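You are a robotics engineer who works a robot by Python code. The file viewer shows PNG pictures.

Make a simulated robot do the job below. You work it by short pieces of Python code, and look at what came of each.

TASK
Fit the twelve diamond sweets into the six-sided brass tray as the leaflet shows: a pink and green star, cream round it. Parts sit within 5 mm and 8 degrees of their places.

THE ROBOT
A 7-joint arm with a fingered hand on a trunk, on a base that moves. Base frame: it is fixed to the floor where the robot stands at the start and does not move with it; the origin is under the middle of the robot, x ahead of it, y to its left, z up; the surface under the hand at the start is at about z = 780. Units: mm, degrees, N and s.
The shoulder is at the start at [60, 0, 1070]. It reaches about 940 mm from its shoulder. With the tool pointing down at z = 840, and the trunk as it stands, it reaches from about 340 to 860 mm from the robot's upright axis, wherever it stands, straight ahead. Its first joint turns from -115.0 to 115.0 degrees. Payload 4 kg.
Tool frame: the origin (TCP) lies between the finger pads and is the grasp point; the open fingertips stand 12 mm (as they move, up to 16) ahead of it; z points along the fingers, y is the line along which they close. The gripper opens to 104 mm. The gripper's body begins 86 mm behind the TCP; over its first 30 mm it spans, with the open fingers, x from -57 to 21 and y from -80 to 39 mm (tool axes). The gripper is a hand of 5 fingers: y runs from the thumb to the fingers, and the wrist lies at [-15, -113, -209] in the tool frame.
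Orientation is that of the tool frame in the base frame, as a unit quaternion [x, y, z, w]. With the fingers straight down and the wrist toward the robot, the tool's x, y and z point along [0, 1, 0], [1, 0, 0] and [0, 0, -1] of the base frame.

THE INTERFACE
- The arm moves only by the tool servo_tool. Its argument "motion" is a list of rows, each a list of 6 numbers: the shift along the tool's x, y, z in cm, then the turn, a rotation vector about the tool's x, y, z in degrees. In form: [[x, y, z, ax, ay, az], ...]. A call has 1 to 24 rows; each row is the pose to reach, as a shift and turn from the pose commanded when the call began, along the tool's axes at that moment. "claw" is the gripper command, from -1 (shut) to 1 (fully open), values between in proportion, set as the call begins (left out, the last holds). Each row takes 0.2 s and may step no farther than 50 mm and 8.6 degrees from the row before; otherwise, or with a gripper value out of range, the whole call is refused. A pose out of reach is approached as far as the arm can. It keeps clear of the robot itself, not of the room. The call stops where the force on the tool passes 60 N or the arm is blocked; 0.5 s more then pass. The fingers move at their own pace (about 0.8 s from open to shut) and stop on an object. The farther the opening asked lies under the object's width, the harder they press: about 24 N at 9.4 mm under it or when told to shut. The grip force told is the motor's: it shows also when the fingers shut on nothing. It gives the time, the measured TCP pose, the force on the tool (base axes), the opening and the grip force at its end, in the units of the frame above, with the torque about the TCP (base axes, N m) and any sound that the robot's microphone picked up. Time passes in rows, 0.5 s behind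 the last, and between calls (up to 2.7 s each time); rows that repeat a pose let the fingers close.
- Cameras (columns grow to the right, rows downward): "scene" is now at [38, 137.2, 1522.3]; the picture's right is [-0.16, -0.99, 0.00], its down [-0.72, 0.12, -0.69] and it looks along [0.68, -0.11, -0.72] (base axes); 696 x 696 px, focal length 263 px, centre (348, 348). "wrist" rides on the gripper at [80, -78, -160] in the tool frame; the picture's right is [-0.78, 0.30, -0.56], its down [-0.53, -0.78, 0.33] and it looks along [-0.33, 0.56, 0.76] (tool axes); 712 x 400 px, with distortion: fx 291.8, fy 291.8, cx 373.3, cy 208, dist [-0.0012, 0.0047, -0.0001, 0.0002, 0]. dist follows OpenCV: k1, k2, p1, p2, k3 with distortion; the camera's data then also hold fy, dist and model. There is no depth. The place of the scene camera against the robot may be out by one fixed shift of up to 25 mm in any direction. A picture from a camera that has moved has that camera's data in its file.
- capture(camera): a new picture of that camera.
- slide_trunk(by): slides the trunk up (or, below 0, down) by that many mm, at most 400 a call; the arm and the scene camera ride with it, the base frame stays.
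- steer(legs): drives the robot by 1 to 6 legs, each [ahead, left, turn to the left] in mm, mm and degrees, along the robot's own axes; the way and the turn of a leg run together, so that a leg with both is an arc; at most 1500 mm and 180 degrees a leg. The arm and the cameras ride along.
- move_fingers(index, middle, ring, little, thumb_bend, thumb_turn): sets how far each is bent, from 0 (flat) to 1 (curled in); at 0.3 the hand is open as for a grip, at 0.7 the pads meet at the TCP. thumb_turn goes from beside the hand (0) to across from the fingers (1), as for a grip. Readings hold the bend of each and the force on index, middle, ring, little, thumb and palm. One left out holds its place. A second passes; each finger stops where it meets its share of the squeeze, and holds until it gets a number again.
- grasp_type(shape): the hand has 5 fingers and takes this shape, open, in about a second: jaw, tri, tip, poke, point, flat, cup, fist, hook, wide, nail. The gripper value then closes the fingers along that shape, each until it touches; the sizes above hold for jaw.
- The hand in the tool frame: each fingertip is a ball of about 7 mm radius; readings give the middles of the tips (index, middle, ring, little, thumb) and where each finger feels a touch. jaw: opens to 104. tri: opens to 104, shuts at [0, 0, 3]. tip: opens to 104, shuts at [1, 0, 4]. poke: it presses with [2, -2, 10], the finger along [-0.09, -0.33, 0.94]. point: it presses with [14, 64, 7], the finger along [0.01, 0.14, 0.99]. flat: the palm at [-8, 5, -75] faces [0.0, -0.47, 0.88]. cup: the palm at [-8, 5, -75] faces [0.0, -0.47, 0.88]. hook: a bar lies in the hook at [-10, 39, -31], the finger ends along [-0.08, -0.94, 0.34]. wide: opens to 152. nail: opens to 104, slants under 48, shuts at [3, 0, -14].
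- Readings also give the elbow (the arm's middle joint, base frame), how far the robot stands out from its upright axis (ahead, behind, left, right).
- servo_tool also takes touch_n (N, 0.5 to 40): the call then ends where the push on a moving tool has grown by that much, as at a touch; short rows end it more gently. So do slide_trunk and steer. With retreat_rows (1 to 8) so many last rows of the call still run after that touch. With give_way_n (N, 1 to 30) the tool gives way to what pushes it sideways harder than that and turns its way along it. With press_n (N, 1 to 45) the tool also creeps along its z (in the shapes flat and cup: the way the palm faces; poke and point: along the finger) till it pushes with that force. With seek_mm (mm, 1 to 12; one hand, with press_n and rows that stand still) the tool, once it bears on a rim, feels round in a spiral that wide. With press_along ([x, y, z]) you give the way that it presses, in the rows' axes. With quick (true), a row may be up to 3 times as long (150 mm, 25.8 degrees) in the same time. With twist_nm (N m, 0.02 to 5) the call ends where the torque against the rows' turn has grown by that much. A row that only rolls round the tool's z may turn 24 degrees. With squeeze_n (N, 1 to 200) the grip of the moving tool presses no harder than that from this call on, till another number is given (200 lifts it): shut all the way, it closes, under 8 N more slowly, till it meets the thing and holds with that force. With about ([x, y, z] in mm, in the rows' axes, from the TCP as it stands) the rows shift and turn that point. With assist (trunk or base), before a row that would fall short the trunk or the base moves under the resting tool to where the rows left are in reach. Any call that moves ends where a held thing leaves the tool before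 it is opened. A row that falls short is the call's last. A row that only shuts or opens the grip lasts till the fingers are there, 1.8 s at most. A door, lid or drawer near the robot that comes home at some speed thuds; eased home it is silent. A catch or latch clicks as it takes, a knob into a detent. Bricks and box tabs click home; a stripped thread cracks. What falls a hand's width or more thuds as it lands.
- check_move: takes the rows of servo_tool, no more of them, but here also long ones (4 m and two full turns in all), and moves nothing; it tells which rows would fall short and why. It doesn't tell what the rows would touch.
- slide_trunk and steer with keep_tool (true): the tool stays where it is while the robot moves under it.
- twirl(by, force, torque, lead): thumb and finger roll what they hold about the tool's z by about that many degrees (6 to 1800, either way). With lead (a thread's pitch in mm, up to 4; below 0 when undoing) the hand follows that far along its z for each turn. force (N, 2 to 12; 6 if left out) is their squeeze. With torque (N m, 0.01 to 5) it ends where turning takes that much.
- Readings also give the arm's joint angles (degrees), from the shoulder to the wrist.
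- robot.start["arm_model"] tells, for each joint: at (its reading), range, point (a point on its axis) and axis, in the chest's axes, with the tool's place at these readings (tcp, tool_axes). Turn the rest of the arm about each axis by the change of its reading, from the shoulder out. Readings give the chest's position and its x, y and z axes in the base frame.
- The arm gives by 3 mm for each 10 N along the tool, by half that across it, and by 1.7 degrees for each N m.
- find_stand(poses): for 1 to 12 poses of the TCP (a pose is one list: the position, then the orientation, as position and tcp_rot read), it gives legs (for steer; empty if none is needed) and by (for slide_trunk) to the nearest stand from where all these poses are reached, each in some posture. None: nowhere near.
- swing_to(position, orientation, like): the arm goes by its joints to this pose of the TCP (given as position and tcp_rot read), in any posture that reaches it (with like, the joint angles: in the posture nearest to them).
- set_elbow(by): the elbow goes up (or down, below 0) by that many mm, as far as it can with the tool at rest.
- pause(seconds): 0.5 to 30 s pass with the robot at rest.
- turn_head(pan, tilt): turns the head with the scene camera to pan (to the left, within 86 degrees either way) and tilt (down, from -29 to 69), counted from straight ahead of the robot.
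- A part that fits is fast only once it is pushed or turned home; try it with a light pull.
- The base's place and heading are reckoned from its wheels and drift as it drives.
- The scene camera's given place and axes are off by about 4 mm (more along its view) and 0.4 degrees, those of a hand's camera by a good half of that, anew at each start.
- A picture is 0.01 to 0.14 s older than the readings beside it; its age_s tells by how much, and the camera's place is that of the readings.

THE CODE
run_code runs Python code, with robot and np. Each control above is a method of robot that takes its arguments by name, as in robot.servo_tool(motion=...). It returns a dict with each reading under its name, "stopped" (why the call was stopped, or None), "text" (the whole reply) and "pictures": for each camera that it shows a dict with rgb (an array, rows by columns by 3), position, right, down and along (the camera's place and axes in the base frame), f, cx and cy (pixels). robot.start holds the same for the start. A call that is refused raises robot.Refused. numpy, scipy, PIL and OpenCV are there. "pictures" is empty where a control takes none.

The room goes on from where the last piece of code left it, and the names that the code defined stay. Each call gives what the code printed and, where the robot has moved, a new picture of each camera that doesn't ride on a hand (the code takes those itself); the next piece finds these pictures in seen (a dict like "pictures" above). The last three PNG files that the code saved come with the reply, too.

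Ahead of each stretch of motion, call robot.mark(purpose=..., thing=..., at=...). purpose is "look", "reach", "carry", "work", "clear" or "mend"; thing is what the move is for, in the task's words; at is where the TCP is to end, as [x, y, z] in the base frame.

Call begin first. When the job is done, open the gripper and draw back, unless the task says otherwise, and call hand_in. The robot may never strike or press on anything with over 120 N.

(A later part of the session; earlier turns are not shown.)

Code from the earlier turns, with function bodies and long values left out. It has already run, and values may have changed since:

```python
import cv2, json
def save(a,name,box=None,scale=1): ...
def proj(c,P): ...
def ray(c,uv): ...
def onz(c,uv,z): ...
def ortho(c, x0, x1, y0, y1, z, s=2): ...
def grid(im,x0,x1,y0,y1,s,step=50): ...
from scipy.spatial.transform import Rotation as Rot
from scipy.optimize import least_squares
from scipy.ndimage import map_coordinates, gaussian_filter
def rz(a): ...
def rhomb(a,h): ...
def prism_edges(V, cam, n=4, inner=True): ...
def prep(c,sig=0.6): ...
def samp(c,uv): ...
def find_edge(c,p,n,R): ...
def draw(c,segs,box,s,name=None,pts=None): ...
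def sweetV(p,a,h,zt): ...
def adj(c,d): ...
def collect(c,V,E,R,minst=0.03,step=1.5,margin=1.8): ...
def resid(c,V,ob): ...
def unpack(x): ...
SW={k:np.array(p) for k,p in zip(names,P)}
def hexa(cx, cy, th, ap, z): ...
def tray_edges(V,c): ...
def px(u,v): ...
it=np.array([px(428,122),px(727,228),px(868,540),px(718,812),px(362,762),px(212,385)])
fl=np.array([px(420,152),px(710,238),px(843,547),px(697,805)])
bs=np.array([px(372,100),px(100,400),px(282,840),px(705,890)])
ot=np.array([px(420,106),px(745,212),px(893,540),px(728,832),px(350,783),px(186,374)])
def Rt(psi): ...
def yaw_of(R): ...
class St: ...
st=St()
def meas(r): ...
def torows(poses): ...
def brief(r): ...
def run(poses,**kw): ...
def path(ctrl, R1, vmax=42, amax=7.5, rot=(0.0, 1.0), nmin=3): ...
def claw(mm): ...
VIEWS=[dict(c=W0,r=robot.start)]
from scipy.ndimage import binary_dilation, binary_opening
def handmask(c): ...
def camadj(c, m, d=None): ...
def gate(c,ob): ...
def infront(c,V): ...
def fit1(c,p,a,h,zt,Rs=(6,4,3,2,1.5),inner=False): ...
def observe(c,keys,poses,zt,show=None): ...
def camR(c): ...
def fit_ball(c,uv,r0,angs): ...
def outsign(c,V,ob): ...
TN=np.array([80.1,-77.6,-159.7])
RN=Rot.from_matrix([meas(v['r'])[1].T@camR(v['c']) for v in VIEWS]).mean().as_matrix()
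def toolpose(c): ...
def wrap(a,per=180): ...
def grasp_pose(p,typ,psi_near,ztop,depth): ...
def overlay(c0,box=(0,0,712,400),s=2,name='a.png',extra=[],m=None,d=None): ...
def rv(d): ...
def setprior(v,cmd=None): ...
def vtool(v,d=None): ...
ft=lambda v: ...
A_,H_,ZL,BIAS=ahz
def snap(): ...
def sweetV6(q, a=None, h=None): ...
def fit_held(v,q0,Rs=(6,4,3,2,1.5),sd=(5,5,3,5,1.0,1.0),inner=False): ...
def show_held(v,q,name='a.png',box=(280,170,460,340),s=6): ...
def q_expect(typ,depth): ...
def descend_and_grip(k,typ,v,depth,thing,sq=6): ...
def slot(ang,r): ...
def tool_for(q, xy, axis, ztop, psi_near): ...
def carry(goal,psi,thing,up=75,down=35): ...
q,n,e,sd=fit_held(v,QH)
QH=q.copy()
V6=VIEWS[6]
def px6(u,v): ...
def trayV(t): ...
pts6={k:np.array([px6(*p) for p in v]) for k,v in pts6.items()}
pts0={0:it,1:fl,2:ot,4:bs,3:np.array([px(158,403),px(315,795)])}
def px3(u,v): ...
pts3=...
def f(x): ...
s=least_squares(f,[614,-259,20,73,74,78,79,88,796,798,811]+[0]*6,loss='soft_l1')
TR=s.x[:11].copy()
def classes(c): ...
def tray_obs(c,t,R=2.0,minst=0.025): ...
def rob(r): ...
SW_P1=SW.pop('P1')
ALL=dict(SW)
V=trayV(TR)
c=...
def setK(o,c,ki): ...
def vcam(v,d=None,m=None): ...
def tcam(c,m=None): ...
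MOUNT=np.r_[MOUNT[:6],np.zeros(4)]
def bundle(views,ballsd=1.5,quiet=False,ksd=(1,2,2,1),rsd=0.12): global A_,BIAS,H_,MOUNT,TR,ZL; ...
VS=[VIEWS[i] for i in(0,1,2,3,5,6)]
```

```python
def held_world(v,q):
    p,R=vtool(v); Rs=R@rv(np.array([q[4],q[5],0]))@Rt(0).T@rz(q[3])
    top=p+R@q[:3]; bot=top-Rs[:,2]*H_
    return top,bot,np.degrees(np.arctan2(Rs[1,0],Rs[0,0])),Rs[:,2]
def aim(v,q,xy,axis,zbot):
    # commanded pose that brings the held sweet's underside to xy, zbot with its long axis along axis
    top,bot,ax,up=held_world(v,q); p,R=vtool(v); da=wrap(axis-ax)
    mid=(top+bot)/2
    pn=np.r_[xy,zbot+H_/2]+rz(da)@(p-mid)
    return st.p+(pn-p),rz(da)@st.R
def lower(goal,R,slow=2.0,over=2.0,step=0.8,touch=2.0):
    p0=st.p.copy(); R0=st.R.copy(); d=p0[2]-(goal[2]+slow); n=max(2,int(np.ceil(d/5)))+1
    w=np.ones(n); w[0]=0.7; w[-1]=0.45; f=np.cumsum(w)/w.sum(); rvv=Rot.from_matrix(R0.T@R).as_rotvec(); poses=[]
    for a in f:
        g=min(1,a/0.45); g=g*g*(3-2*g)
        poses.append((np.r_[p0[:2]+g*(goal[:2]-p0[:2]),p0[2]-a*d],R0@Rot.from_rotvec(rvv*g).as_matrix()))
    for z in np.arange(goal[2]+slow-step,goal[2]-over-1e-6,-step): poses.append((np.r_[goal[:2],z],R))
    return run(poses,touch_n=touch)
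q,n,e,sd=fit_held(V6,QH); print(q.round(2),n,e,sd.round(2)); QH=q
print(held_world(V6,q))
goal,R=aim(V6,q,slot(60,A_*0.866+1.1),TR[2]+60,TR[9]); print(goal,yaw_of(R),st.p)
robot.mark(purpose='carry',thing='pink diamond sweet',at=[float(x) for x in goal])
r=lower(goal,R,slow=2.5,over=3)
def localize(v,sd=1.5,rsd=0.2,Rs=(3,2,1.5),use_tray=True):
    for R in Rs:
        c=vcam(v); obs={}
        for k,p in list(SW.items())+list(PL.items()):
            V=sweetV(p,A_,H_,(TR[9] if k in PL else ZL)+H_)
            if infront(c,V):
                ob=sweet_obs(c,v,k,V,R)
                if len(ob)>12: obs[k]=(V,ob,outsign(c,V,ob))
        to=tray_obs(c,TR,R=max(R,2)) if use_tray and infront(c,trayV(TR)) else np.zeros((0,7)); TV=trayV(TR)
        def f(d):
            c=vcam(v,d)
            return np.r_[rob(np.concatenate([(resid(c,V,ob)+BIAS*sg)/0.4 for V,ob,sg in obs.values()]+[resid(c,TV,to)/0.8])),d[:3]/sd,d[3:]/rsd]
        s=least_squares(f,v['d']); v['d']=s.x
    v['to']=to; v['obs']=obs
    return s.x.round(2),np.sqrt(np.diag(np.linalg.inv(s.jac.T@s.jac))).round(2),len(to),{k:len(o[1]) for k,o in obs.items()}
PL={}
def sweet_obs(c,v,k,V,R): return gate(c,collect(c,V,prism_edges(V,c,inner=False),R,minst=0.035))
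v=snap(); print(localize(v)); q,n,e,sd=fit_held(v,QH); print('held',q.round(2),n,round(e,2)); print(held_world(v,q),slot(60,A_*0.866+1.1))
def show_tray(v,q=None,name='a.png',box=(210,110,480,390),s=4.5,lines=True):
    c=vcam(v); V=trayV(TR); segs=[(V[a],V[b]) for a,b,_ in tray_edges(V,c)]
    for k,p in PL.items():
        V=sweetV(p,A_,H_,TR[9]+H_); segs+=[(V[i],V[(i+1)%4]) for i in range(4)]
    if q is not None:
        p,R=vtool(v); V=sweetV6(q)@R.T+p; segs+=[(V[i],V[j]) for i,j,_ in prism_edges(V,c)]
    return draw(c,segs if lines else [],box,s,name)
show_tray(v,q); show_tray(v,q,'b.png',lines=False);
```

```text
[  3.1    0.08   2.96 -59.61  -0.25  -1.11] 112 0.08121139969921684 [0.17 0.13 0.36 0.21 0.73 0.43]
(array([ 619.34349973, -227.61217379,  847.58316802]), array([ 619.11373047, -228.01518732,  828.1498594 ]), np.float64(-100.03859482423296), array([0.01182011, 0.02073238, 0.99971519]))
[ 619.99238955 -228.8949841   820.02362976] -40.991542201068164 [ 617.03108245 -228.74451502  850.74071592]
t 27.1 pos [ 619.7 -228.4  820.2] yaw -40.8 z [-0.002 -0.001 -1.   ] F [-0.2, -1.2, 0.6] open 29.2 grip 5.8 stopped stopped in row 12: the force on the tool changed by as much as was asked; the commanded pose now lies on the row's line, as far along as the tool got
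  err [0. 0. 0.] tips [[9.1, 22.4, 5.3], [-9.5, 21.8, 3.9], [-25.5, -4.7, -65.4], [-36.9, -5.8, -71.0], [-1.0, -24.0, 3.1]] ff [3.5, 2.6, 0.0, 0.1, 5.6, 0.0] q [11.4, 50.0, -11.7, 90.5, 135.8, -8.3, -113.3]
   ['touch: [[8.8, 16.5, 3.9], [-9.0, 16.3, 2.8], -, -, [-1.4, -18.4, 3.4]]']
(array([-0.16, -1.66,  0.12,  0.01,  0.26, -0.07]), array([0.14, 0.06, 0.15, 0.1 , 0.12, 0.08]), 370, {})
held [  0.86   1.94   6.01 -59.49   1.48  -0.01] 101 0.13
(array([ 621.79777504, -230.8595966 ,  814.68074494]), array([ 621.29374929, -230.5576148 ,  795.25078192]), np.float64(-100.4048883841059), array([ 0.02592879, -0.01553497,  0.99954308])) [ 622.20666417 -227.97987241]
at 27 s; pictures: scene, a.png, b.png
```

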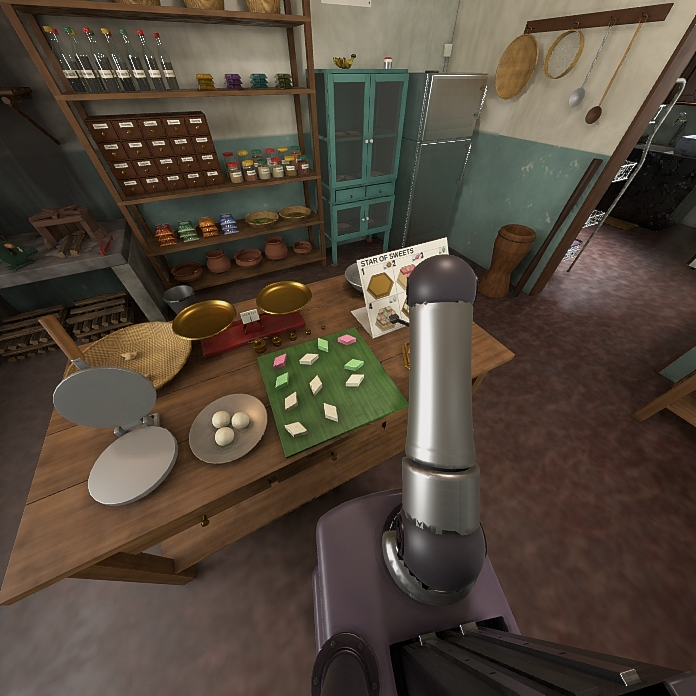

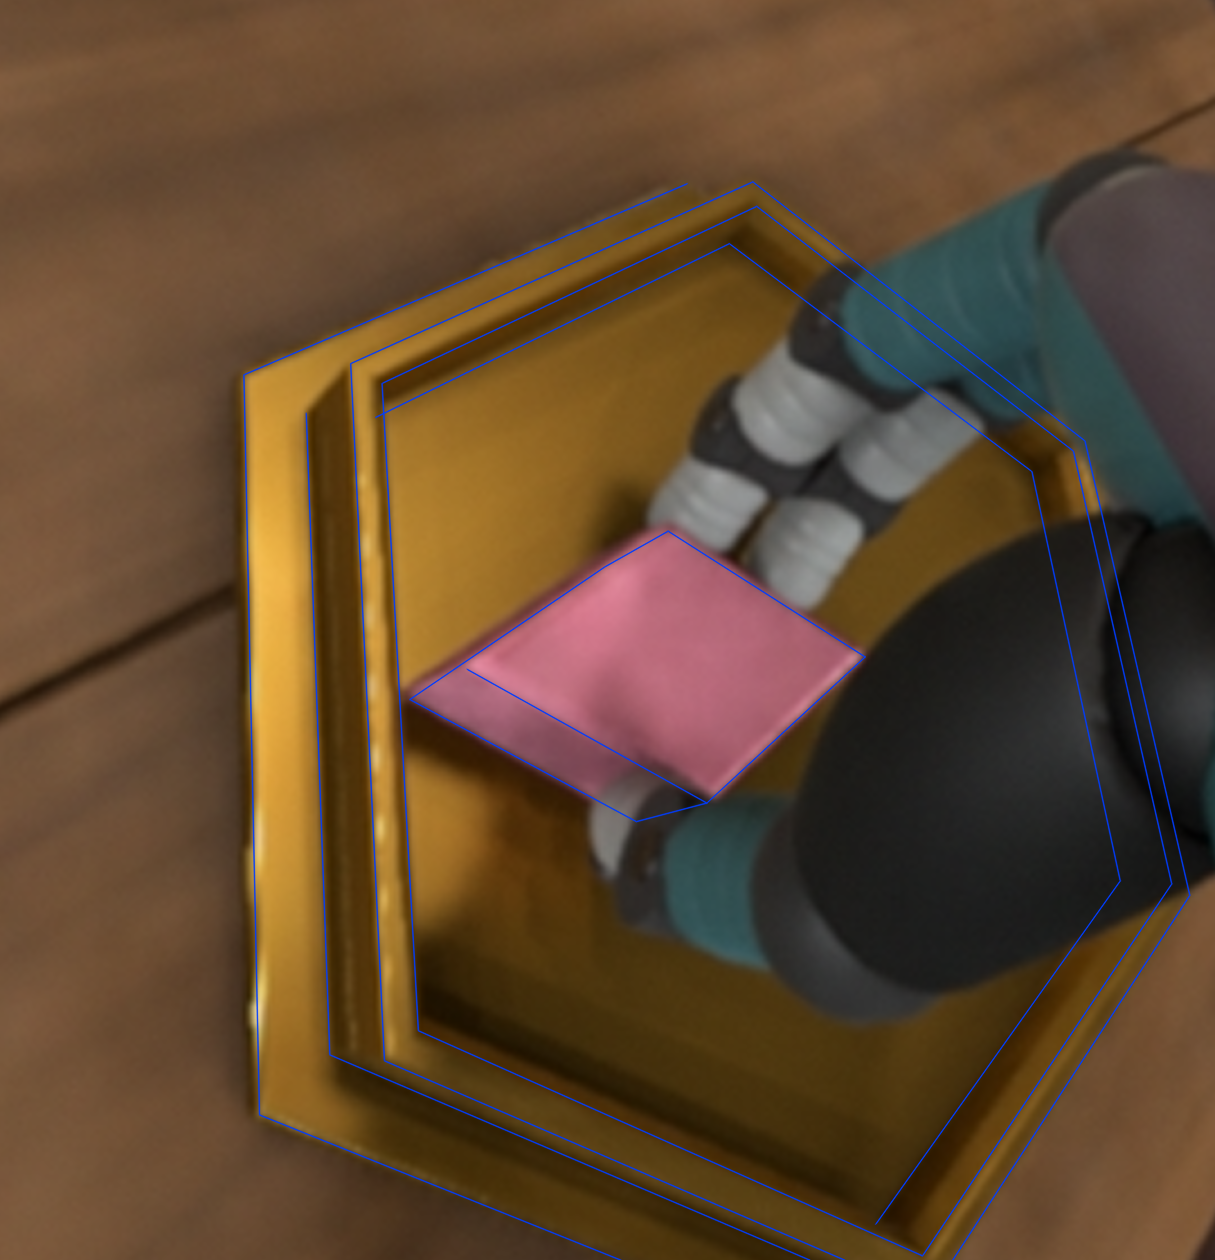

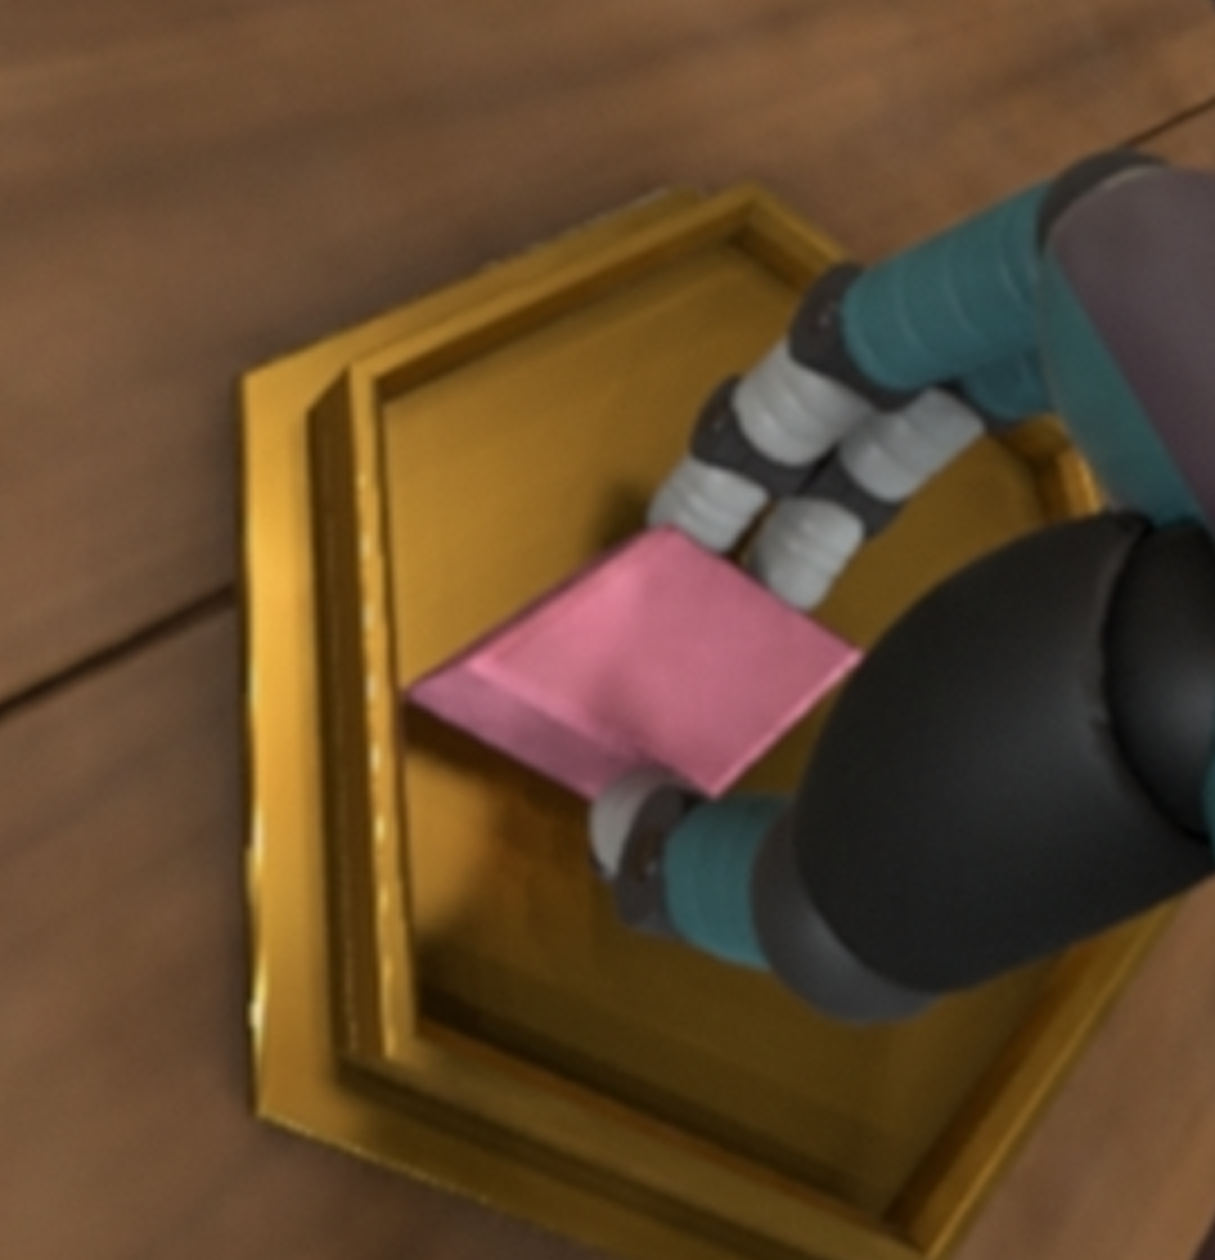

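```python
V7=v
ims=[draw(VIEWS[3]['c'],[],(0,150,140,310),5),draw(VIEWS[2]['c'],[],(120,40,260,200),5)]
save(np.hstack(ims),'a.png')
ims=[draw(VIEWS[5]['c'],[],(0,0,712,400),2)]
save(ims[0],'b.png')
save(np.hstack([draw(V7['c'],[],(280,220,350,300),10),draw(VIEWS[5]['c'],[],(280,220,350,300),10)]),'c.png')
for i in (3,4,5,6,7): print(i,vtool(VIEWS[i])[0].round(1),VIEWS[i]['p'].round(1))
print(st.last['text'])
```

```text
3 [480.2  19.9 846.8] [480.7  19.3 846.7]
4 [483.4  20.1 813.8] [483.4  20.1 813.8]
5 [482.9  19.7 813.4] [483.4  20.  813.9]
6 [ 617.3 -229.9  850.6] [ 617.1 -228.9  850.7]
7 [ 619.8 -230.2  820.7] [ 620.  -228.6  820.6]
time_s: 27.1
position: [619.7, -228.4, 820.2]
tcp_rot: [0.909, 0.416, -0.001, 0.0]
wrist_force: [-0.2, -1.2, 0.6]
ft_torque: [0.0, -0.04, -0.04]
opening: 29.2
gripper_force: 5.8
shape: tri
bend: [0.58, 0.58, 1.0, 1.0, 0.58, 1.0]
finger forces: [3.5, 2.6, 0.0, 0.1, 5.6, 0.0]
fingertips: [[9.1, 22.4, 5.3], [-9.5, 21.8, 3.9], [-25.5, -4.7, -65.4], [-36.9, -5.8, -71.0], [-1.0, -24.0, 3.1]]
touch: [[8.8, 16.5, 3.9], [-9.0, 16.3, 2.8], -, -, [-1.4, -18.4, 3.4]]
joint angles: [11.4, 50.0, -11.7, 90.5, 135.8, -8.3, -113.3]
elbow: [320.9, -51.6, 1296.5]
joints allow a turn about the tool's z of: [120.0, -40.0]
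trunk travel left (down, up): [-650.0, 340.0]
robot x, y, heading: [0.6, -1.6, 0.0]
stands out: [668.0, 276.0, 276.0, 291.0]
chest position: [1.3, -0.4, 1070.1]
chest axes: [[1.0, 0.0, -0.0018], [0.0, 1.0, 0.0], [0.0018, 0.0, 1.0]]
head pan, tilt: [-9.3, 46.4]
stopped in row 12: the force on the tool changed by as much as was asked; the commanded pose now lies on the row's line, as far along as the tool got
at 27 s; pictures: a.png, b.png, c.png
```

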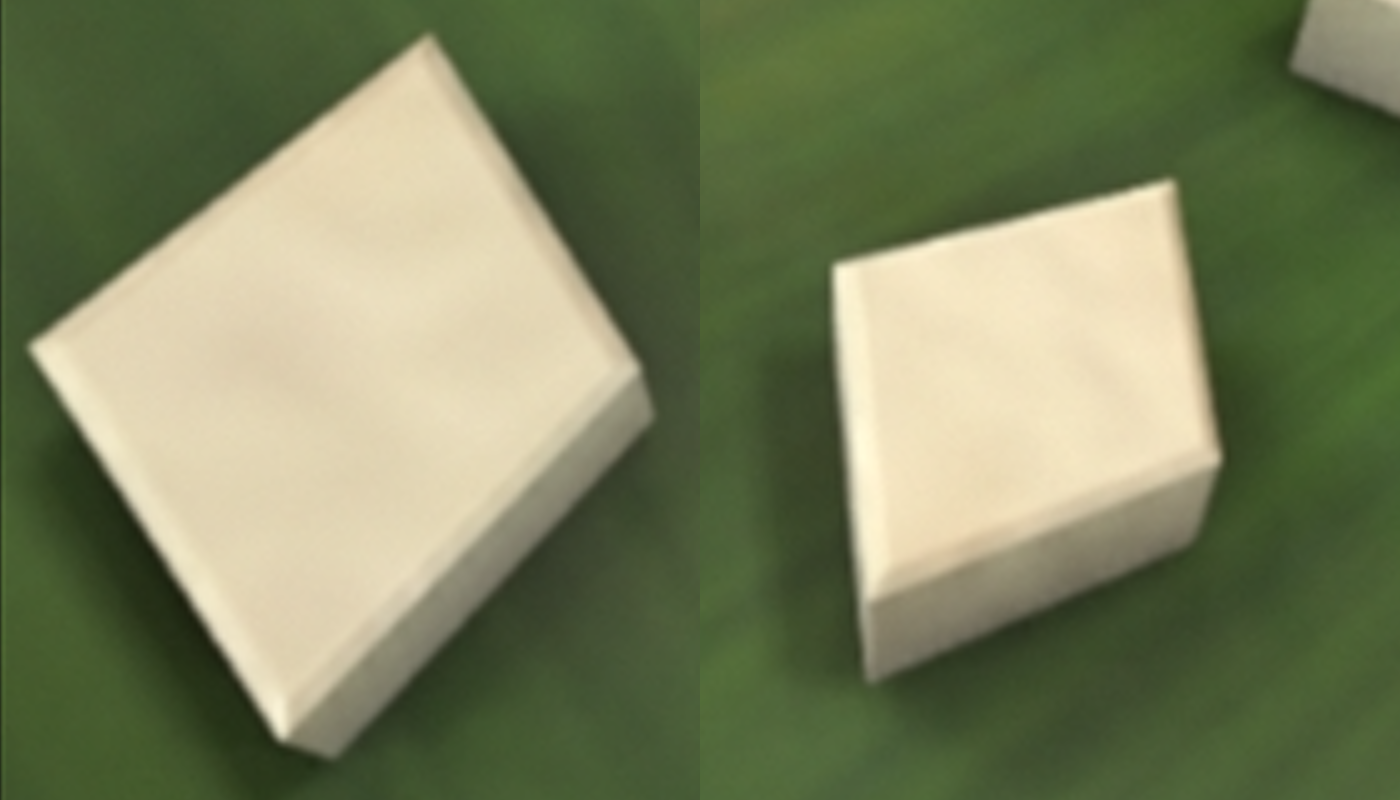

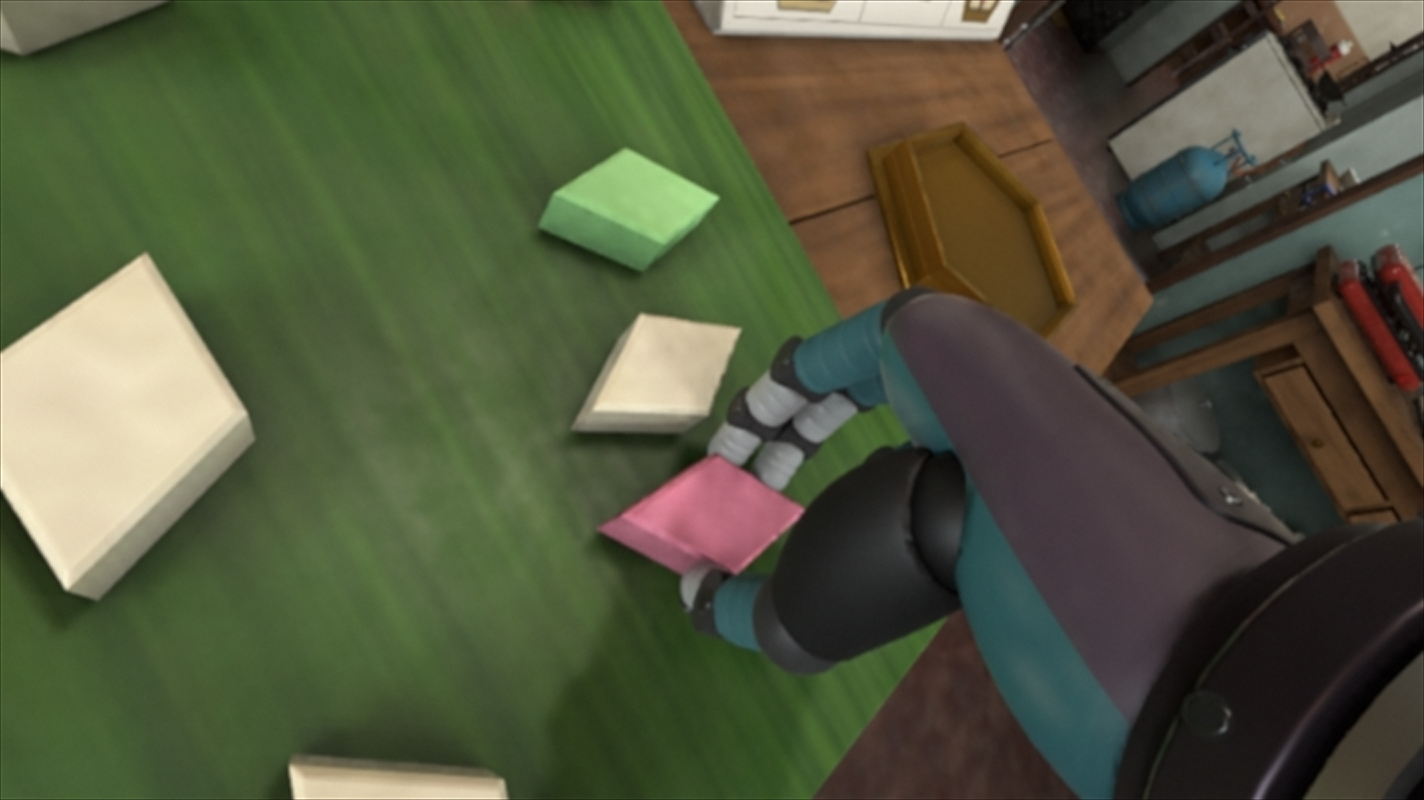

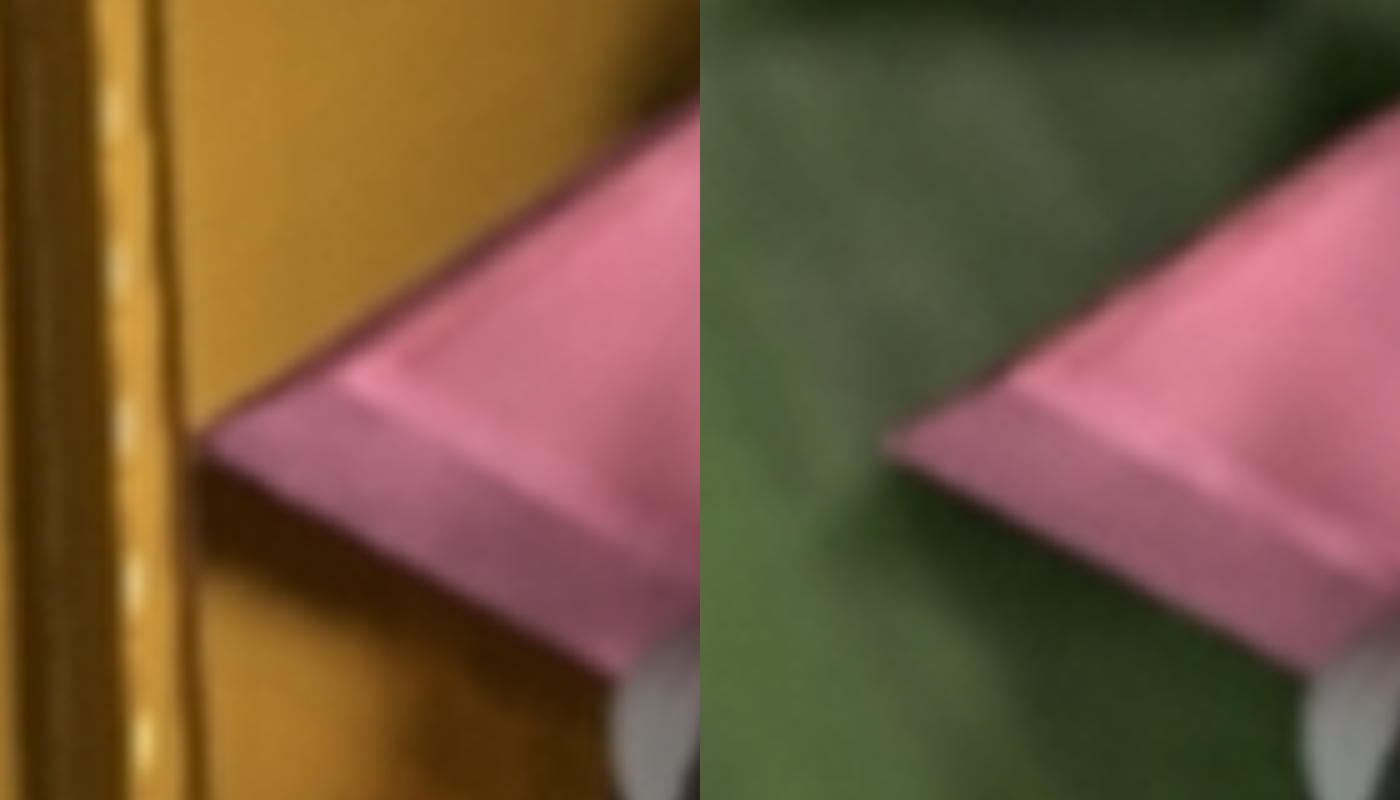

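```python
CH=1.7
def rhomb(a,h):
    def ring(a): return np.array([[a*0.8660254,0,0],[0,a/2,0],[-a*0.8660254,0,0],[0,-a/2,0]],float)
    return np.vstack([ring(a),ring(a)-[0,0,h],ring(a-2*CH/0.8660254)+[0,0,CH]])  # shoulder, bottom, top; origin at the shoulder
def prism_edges(V,cam,n=4,inner=True):
    C=cam['position']; up=V[0]-V[4]; up=up/np.linalg.norm(up); E=[]; vis=[]
    for i in range(4):
        j=(i+1)%4; nn=np.cross(V[j]-V[i],up); nn/=np.linalg.norm(nn); w=C-(V[i]+V[j])/2
        t=np.dot(nn,w)/np.dot(up,w); vis.append(t)
        wid=t*H_*cam['f']*np.dot(up,w)/np.dot(w,w)
        if t<-1: E.append((i+8,j+8,'top'))
        elif t<=0: E.append((i,j,'top'))
        else:
            E.append((i+4,j+4,'bot' if wid>4 else 'thin'))
            if inner and wid>4.5: E.append((i,j,'in'))
    for i in range(4):
        if (vis[i]>0)!=(vis[i-1]>0): E.append((i,i+4,'vert'))
    return E
def collect(c,V,E,R,minst=0.03,step=1.5,margin=2.5):
    out=[]; H,Wd=c['rgb'].shape[:2]; ctr=proj(c,V[8:12].mean(0)*0.6+V[4:8].mean(0)*0.4); top=proj(c,V[8:12].mean(0))
    for i,j,kind in E:
        A,Bq=proj(c,V[i]),proj(c,V[j]); L=np.linalg.norm(Bq-A)
        if L<2*margin+1 or L>600: continue
        ts=np.linspace(margin/L,1-margin/L,max(2,int((L-2*margin)/step)))
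        p=proj(c,V[i]+ts[:,None]*(V[j]-V[i])); d=(Bq-A)/L; n=np.array([d[1],-d[0]])
        if np.dot(A-(top if kind=='in' else ctr),n)<0: n=-n
        ok=(p[:,0]>4)&(p[:,0]<Wd-5)&(p[:,1]>4)&(p[:,1]<H-5)
        if not ok.any(): continue
        p=p[ok]; ts=ts[ok]; tt=np.arange(-R-2.5,R+2.51,0.25); v=samp(c,p[:,None]+tt[None,:,None]*n); tc=tt[2:-2]
        dv=v[:,4:]-v[:,:-4]; gl=np.linalg.norm(dv,axis=-1)
        Fi=v[:,2:7].mean(1); Bo=v[:,-7:-2].mean(1); Fu=Fi/np.linalg.norm(Fi,axis=1,keepdims=True)
        w=Bo-(Bo*Fu).sum(1,keepdims=True)*Fu; wn=np.linalg.norm(w,axis=1)
        for s_,pp,g0,dd,ww_,wl,B_ in zip(ts,p,gl,dv,w,wn,Bo):
            if kind!='in' and wl>0.075: g=np.clip(dd@(ww_/wl),0,None); ms=0.012
            elif kind=='thin': continue
            elif kind=='in': g=np.clip(-dd.sum(1)/1.73,0,None); ms=0.025
            else: g=g0; ms=minst
            k=np.argmax(g*np.exp(-0.5*(tc/R)**2))
            while k+1<len(tc) and g[k+1]>g[k]: k+=1
            while k>0 and g[k-1]>g[k]: k-=1
            if abs(tc[k])>R+0.8 or g[k]<ms: continue
            lo,hi=max(k-5,0),min(k+6,len(tc)); u=np.clip(g[lo:hi]-0.7*g[k],0,None); q=pp+n*(u*tc[lo:hi]).sum()/u.sum()
            out.append((i,j,s_,q[0],q[1],n[0],n[1],0 if kind=='in' else 1))
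    return np.array(out).reshape(-1,8)
def outsign(c,V,ob): return ob[:,7]
def reobserve(v,keys,inner=True):
    c=vcam(v); out={}
    for k in keys:
        zt=(TR[9] if k[0]=='t' else ZL)+H_; V=sweetV(ALL[k],A_,H_,zt)
        if not infront(c,V): continue
        ob=gate(c,collect(c,V,prism_edges(V,c,inner=inner),1.8))
        if len(ob)>20:
            e=np.median(abs(resid(c,V,ob)))
            if e<0.9: out[k]=(ALL[k],ob,e)
    v['o']=out
ALL['P1a']=np.array([458,-17.6,81.6]); ALL['P1b']=SW_P1.copy()
ALL['P1a']=fit1(vcam(VIEWS[1]),ALL['P1a'],A_,H_,ZL+H_)[0]; ALL['P1b']=fit1(vcam(VIEWS[3]),ALL['P1b'],A_,H_,ZL+H_)[0]
for k in('P3','G3'): ALL[k]=SW[k]
base=['P2','G1','G2','C1','C2','C3','C4','C5','C6']
VIEWS[4]['d']=VIEWS[5]['d'].copy()
for itn in range(2):
    for i,ex in[(0,['P1a']),(1,['P1a']),(2,['P1b']),(3,['P1b']),(4,['P1b'])]: reobserve(VIEWS[i],base+ex)
    for i in(0,3,4,6,7): VIEWS[i]['to']=tray_obs(vcam(VIEWS[i]),TR)
    VS=[VIEWS[i] for i in(0,1,2,3,4,6,7)]
    bundle(VS,ksd=(2,4,4,2),quiet=itn==0)
for v in VS[:5]: print({k:(len(o[1]),round(float(np.median(resid(vcam(v),sweetV(ALL[k],A_,H_,ZL+H_),o[1])+BIAS*o[1][:,7])),2)) for k,o in v['o'].items()})
for i in(4,5,6,7):
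    q,n,e,sd=fit_held(VIEWS[i],[4,-1,0.5,-60,0,0],Rs=(3,2,1.5),inner=True,sd=(5,5,3,5,2,2)); print(i,q.round(2),n,round(e,2),sd.round(2),held_world(VIEWS[i],q)[1].round(2))
show_held(V7,q);
```

```text
cost 896.8 a,h,z,bias [ 40.37  18.64 794.9    0.48] [0.09 0.07 0.68 0.03] 
mount [-0.6   2.99  3.36  0.07  0.28 -0.22  0.18 -0.08 -1.26 -0.22] [0.44 0.48 0.83 0.09 0.09 0.09 0.13 0.43 0.25 0.08] med 0.119 b [ 0.  -0.1 -1.3  0.5 -1.8  0.7  1.3 -0.2 -0.6 -0.9 -0.2]
tray [ 615.31 -262.67   19.61   70.98   74.39   78.68   78.59   87.84  787.21  798.48  807.42] [0.51 0.59 0.15 0.29 0.19 0.19 0.21 0.22 0.72 0.78 0.72]
[[ 0.49  0.77 -0.34  0.05  0.02  0.14]
 [ 0.32 -0.36  0.07  0.01  0.33 -0.05]
 [ 0.97 -0.03  0.33  0.05  0.18  0.03]
 [-0.61  0.64  0.52 -0.27 -0.09 -0.04]
 [-0.88  0.08  0.22 -0.24 -0.12 -0.03]
 [ 0.29 -0.23 -0.41 -0.04  0.05 -0.03]
 [-0.18 -0.88 -0.24 -0.02  0.04  0.  ]]
{'P2': (68, -0.42), 'G1': (69, 0.24), 'G2': (27, 0.34), 'C1': (71, 0.17), 'C2': (102, -0.18), 'C3': (102, 0.02)}
{'P2': (81, -0.22), 'G1': (64, 0.11), 'G2': (58, 0.12), 'C1': (105, 0.06), 'C2': (125, -0.14), 'C3': (121, -0.04), 'C4': (194, 0.03), 'C5': (125, 0.02), 'C6': (61, -0.01)}
{'P2': (98, -0.21), 'G1': (71, 0.03), 'G2': (60, 0.01), 'C1': (95, 0.02), 'C2': (90, -0.05), 'C3': (137, -0.06), 'C4': (185, -0.04), 'P1b': (172, -0.26)}
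{'P2': (81, -0.3), 'G1': (127, 0.08), 'G2': (42, 0.03), 'C1': (124, -0.02), 'C2': (161, -0.05), 'C3': (301, 0.01), 'C4': (30, 0.04), 'P1b': (159, -0.16)}
{'G1': (139, 0.02), 'C1': (138, 0.05), 'C2': (44, 0.01), 'C3': (315, 0.02), 'P1b': (181, -0.04)}
4 [  4.85  -1.89  -3.15 -59.18   0.8    1.4 ] 183 0.17 [0.15 0.12 0.27 0.18 0.21 0.44] [484.59  25.43 798.52]
5 [  5.08  -2.31  -3.48 -58.63   2.     1.4 ] 131 0.13 [0.16 0.12 0.3  0.19 0.21 0.47] [484.57  25.7  798.27]
6 [  4.14  -0.95   0.13 -59.5    1.31  -0.95] 138 0.08 [0.16 0.11 0.28 0.17 0.2  0.41] [ 618.81 -225.42  831.54]
7 [  3.37  -0.76  -0.32 -58.76   1.88   3.67] 135 0.08 [0.14 0.12 0.29 0.18 0.2  0.45] [ 621.68 -225.13  802.06]
at 27 s; pictures: a.png
```

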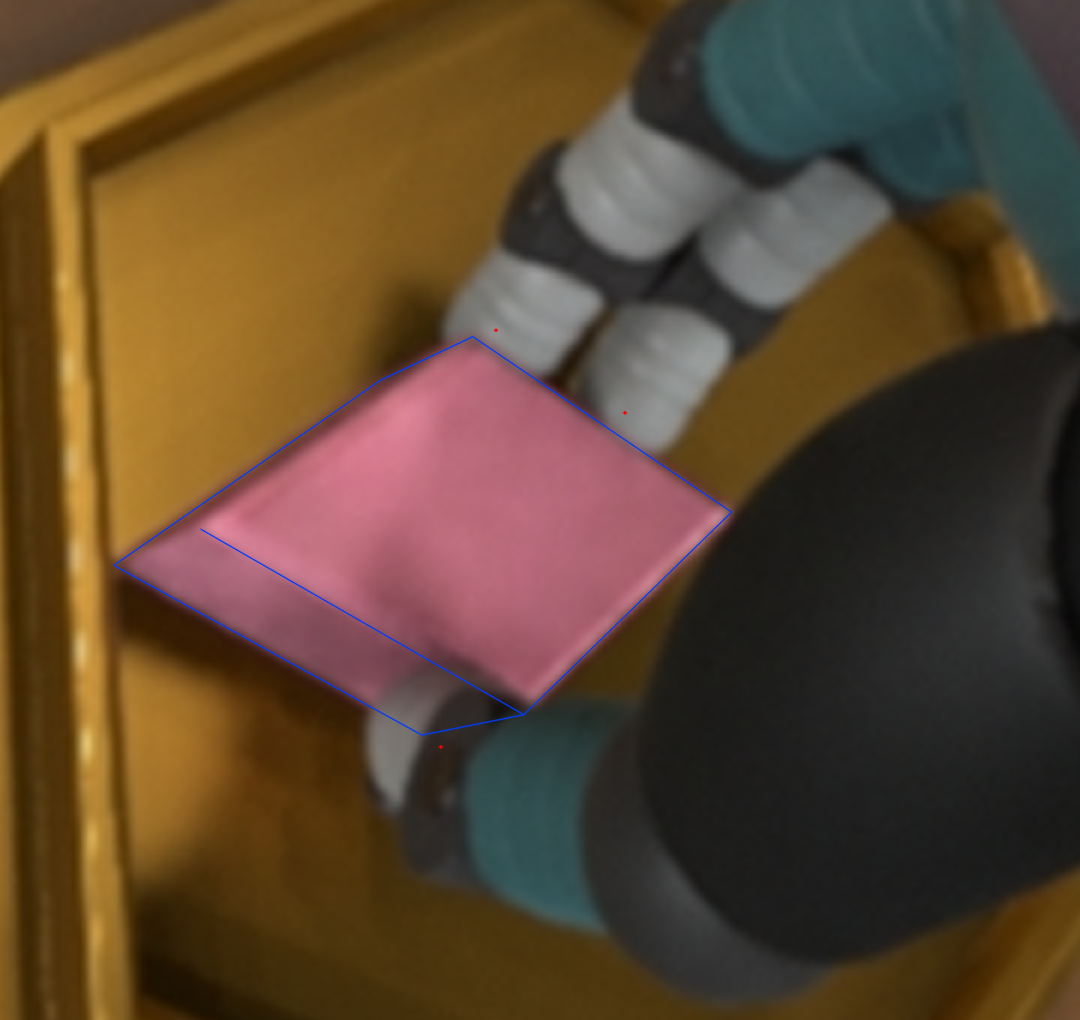

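```python
GAM=2.2
def prep(c,sig=0.6):
    if c.get('_g')!=GAM:
        a=c['rgb']/255.
        a=np.where(a<=0.04045,a/12.92,((a+0.055)/1.055)**2.4) if GAM==2.2 else a**GAM
        c['_f']=np.stack([gaussian_filter(a[...,k],sig) for k in range(3)],-1); c['_g']=GAM
    return c['_f']
def collect(c,V,E,R,minst=0.03,step=1.5,margin=2.5):
    out=[]; H,Wd=c['rgb'].shape[:2]; ctr=proj(c,V[8:12].mean(0)*0.6+V[4:8].mean(0)*0.4); top=proj(c,V[8:12].mean(0))
    for i,j,kind in E:
        A,Bq=proj(c,V[i]),proj(c,V[j]); L=np.linalg.norm(Bq-A)
        if L<2*margin+1 or L>600: continue
        ts=np.linspace(margin/L,1-margin/L,max(2,int((L-2*margin)/step)))
        p=proj(c,V[i]+ts[:,None]*(V[j]-V[i])); d=(Bq-A)/L; n=np.array([d[1],-d[0]])
        if np.dot(A-(top if kind=='in' else ctr),n)<0: n=-n
        ok=(p[:,0]>4)&(p[:,0]<Wd-5)&(p[:,1]>4)&(p[:,1]<H-5)
        if not ok.any(): continue
        p=p[ok]; ts=ts[ok]; tt=np.arange(-R-2.5,R+2.51,0.25); v=samp(c,p[:,None]+tt[None,:,None]*n); tc=tt[2:-2]
        dv=v[:,4:]-v[:,:-4]; gl=np.linalg.norm(dv,axis=-1)
        Fi=v[:,2:7].mean(1); Bo=v[:,-7:-2].mean(1); Fn=np.linalg.norm(Fi,axis=1); Fu=Fi/Fn[:,None]
        w=Bo-(Bo*Fu).sum(1,keepdims=True)*Fu; wn=np.linalg.norm(w,axis=1); Bn=np.linalg.norm(Bo,axis=1)
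        for s_,pp,g0,dd,ww_,wl,bn,fn in zip(ts,p,gl,dv,w,wn,Bn,Fn):
            if kind!='in' and wl>0.16*fn and wl>0.25*bn: g=np.clip(dd@(ww_/wl),0,None); ms=0.12*wl
            elif kind=='thin': continue
            elif kind=='in': g=np.clip(-dd.sum(1)/1.73,0,None); ms=0.05*fn
            else: g=g0; ms=0.08*max(fn,bn)
            k=np.argmax(g*np.exp(-0.5*(tc/R)**2))
            while k+1<len(tc) and g[k+1]>g[k]: k+=1
            while k>0 and g[k-1]>g[k]: k-=1
            if abs(tc[k])>R+0.8 or g[k]<ms: continue
            lo,hi=max(k-5,0),min(k+6,len(tc)); u=np.clip(g[lo:hi]-0.7*g[k],0,None); q=pp+n*(u*tc[lo:hi]).sum()/u.sum()
            out.append((i,j,s_,q[0],q[1],n[0],n[1],0 if kind=='in' else 1))
    return np.array(out).reshape(-1,8)
_tray_obs=tray_obs
def tray_obs(c,t,R=2.0,minst=0.006): return _tray_obs(c,t,R,minst)
for itn in range(2):
    for i,ex in[(0,['P1a']),(1,['P1a']),(2,['P1b']),(3,['P1b']),(4,['P1b'])]: reobserve(VIEWS[i],base+ex)
    for i in(0,3,4,6,7): VIEWS[i]['to']=tray_obs(vcam(VIEWS[i]),TR)
    bundle(VS,ksd=(2,4,4,2),quiet=itn==0)
for v in VS[:5]: print({k:(len(o[1]),round(float(np.median(resid(vcam(v),sweetV(ALL[k],A_,H_,ZL+H_),o[1])+BIAS*o[1][:,7])),2)) for k,o in v['o'].items()})
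for i in(4,5,6,7):
    q,n,e,sd=fit_held(VIEWS[i],[4,-1,0.5,-60,0,0],Rs=(3,2,1.5),inner=True,sd=(5,5,3,5,2,2)); print(i,q.round(2),n,round(e,2),sd.round(2),held_world(VIEWS[i],q)[1].round(2))
show_held(V7,q);
V=trayV(TR); c=vcam(V7); draw(c,[(V[a],V[b]) for a,b,_ in tray_edges(V,c)],(240,130,480,400),5,'b.png',pts=V7['to'][:,3:5]);
```

```text
cost 585.2 a,h,z,bias [ 40.39  18.84 795.24  -0.14] [0.09 0.06 0.67 0.03] 
mount [-0.4   2.98  4.6  -0.31  0.22 -0.18 -0.59 -0.01  0.76 -0.36] [0.44 0.47 0.81 0.09 0.09 0.09 0.13 0.4  0.22 0.07] med 0.088 b [ 0.1 -0.  -1.2  0.6 -1.7  0.8  1.2 -0.1 -0.5 -0.9 -0.1]
tray [ 615.05 -263.02   19.51   70.58   74.64   78.94   79.5    88.25  786.95  798.43  806.95] [0.51 0.59 0.15 0.26 0.2  0.19 0.21 0.21 0.71 0.76 0.72]
[[ 0.8   0.62 -0.51 -0.05  0.03  0.08]
 [ 0.26 -0.21  0.41 -0.06  0.3  -0.1 ]
 [ 0.51  0.09  0.72  0.09  0.17 -0.07]
 [-0.63  0.52  0.31 -0.17 -0.15  0.03]
 [-0.94  0.22  0.5  -0.16 -0.09  0.04]
 [ 0.38 -0.34 -0.68 -0.06  0.07 -0.03]
 [-0.17 -0.86 -0.45 -0.01  0.01 -0.01]]
{'P2': (58, 0.0), 'G1': (69, 0.01), 'G2': (27, 0.05), 'C1': (61, -0.04), 'C2': (91, -0.04), 'C3': (102, 0.01), 'P1a': (59, 0.06)}
{'P2': (80, -0.02), 'G1': (63, -0.04), 'G2': (56, -0.05), 'C1': (105, -0.07), 'C2': (125, -0.03), 'C3': (119, -0.01), 'C4': (194, 0.0), 'C5': (126, 0.01), 'C6': (61, 0.02), 'P1a': (144, 0.08)}
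{'P2': (96, -0.04), 'G1': (71, -0.06), 'G2': (60, -0.06), 'C1': (96, -0.06), 'C2': (90, -0.03), 'C3': (135, -0.02), 'C4': (184, -0.02), 'P1b': (177, -0.02)}
{'P2': (79, 0.03), 'G1': (127, -0.04), 'G2': (43, -0.02), 'C1': (122, 0.07), 'C2': (162, -0.01), 'C3': (301, -0.01), 'C4': (30, 0.03), 'P1b': (131, 0.11)}
{'G1': (140, -0.08), 'C1': (138, 0.04), 'C2': (44, 0.0), 'C3': (314, -0.0), 'P1b': (152, 0.11)}
4 [  3.     0.06   1.7  -60.03   0.41  -0.53] 147 0.06 [0.19 0.13 0.3  0.2  0.17 0.46] [484.39  22.37 793.77]
5 [  3.07  -0.36   1.28 -59.49   0.86  -0.11] 101 0.07 [0.26 0.19 0.43 0.25 0.21 0.57] [484.62  22.27 793.3 ]
6 [  4.    -1.04   0.22 -59.81   0.78   0.11] 121 0.14 [0.16 0.13 0.32 0.23 0.22 0.57] [ 619.09 -225.42  830.98]
7 [  3.68  -1.09  -0.7  -59.42   1.19   4.6 ] 132 0.12 [0.14 0.12 0.3  0.19 0.21 0.5 ] [ 622.04 -224.57  802.04]
at 27 s; pictures: a.png, b.png
```

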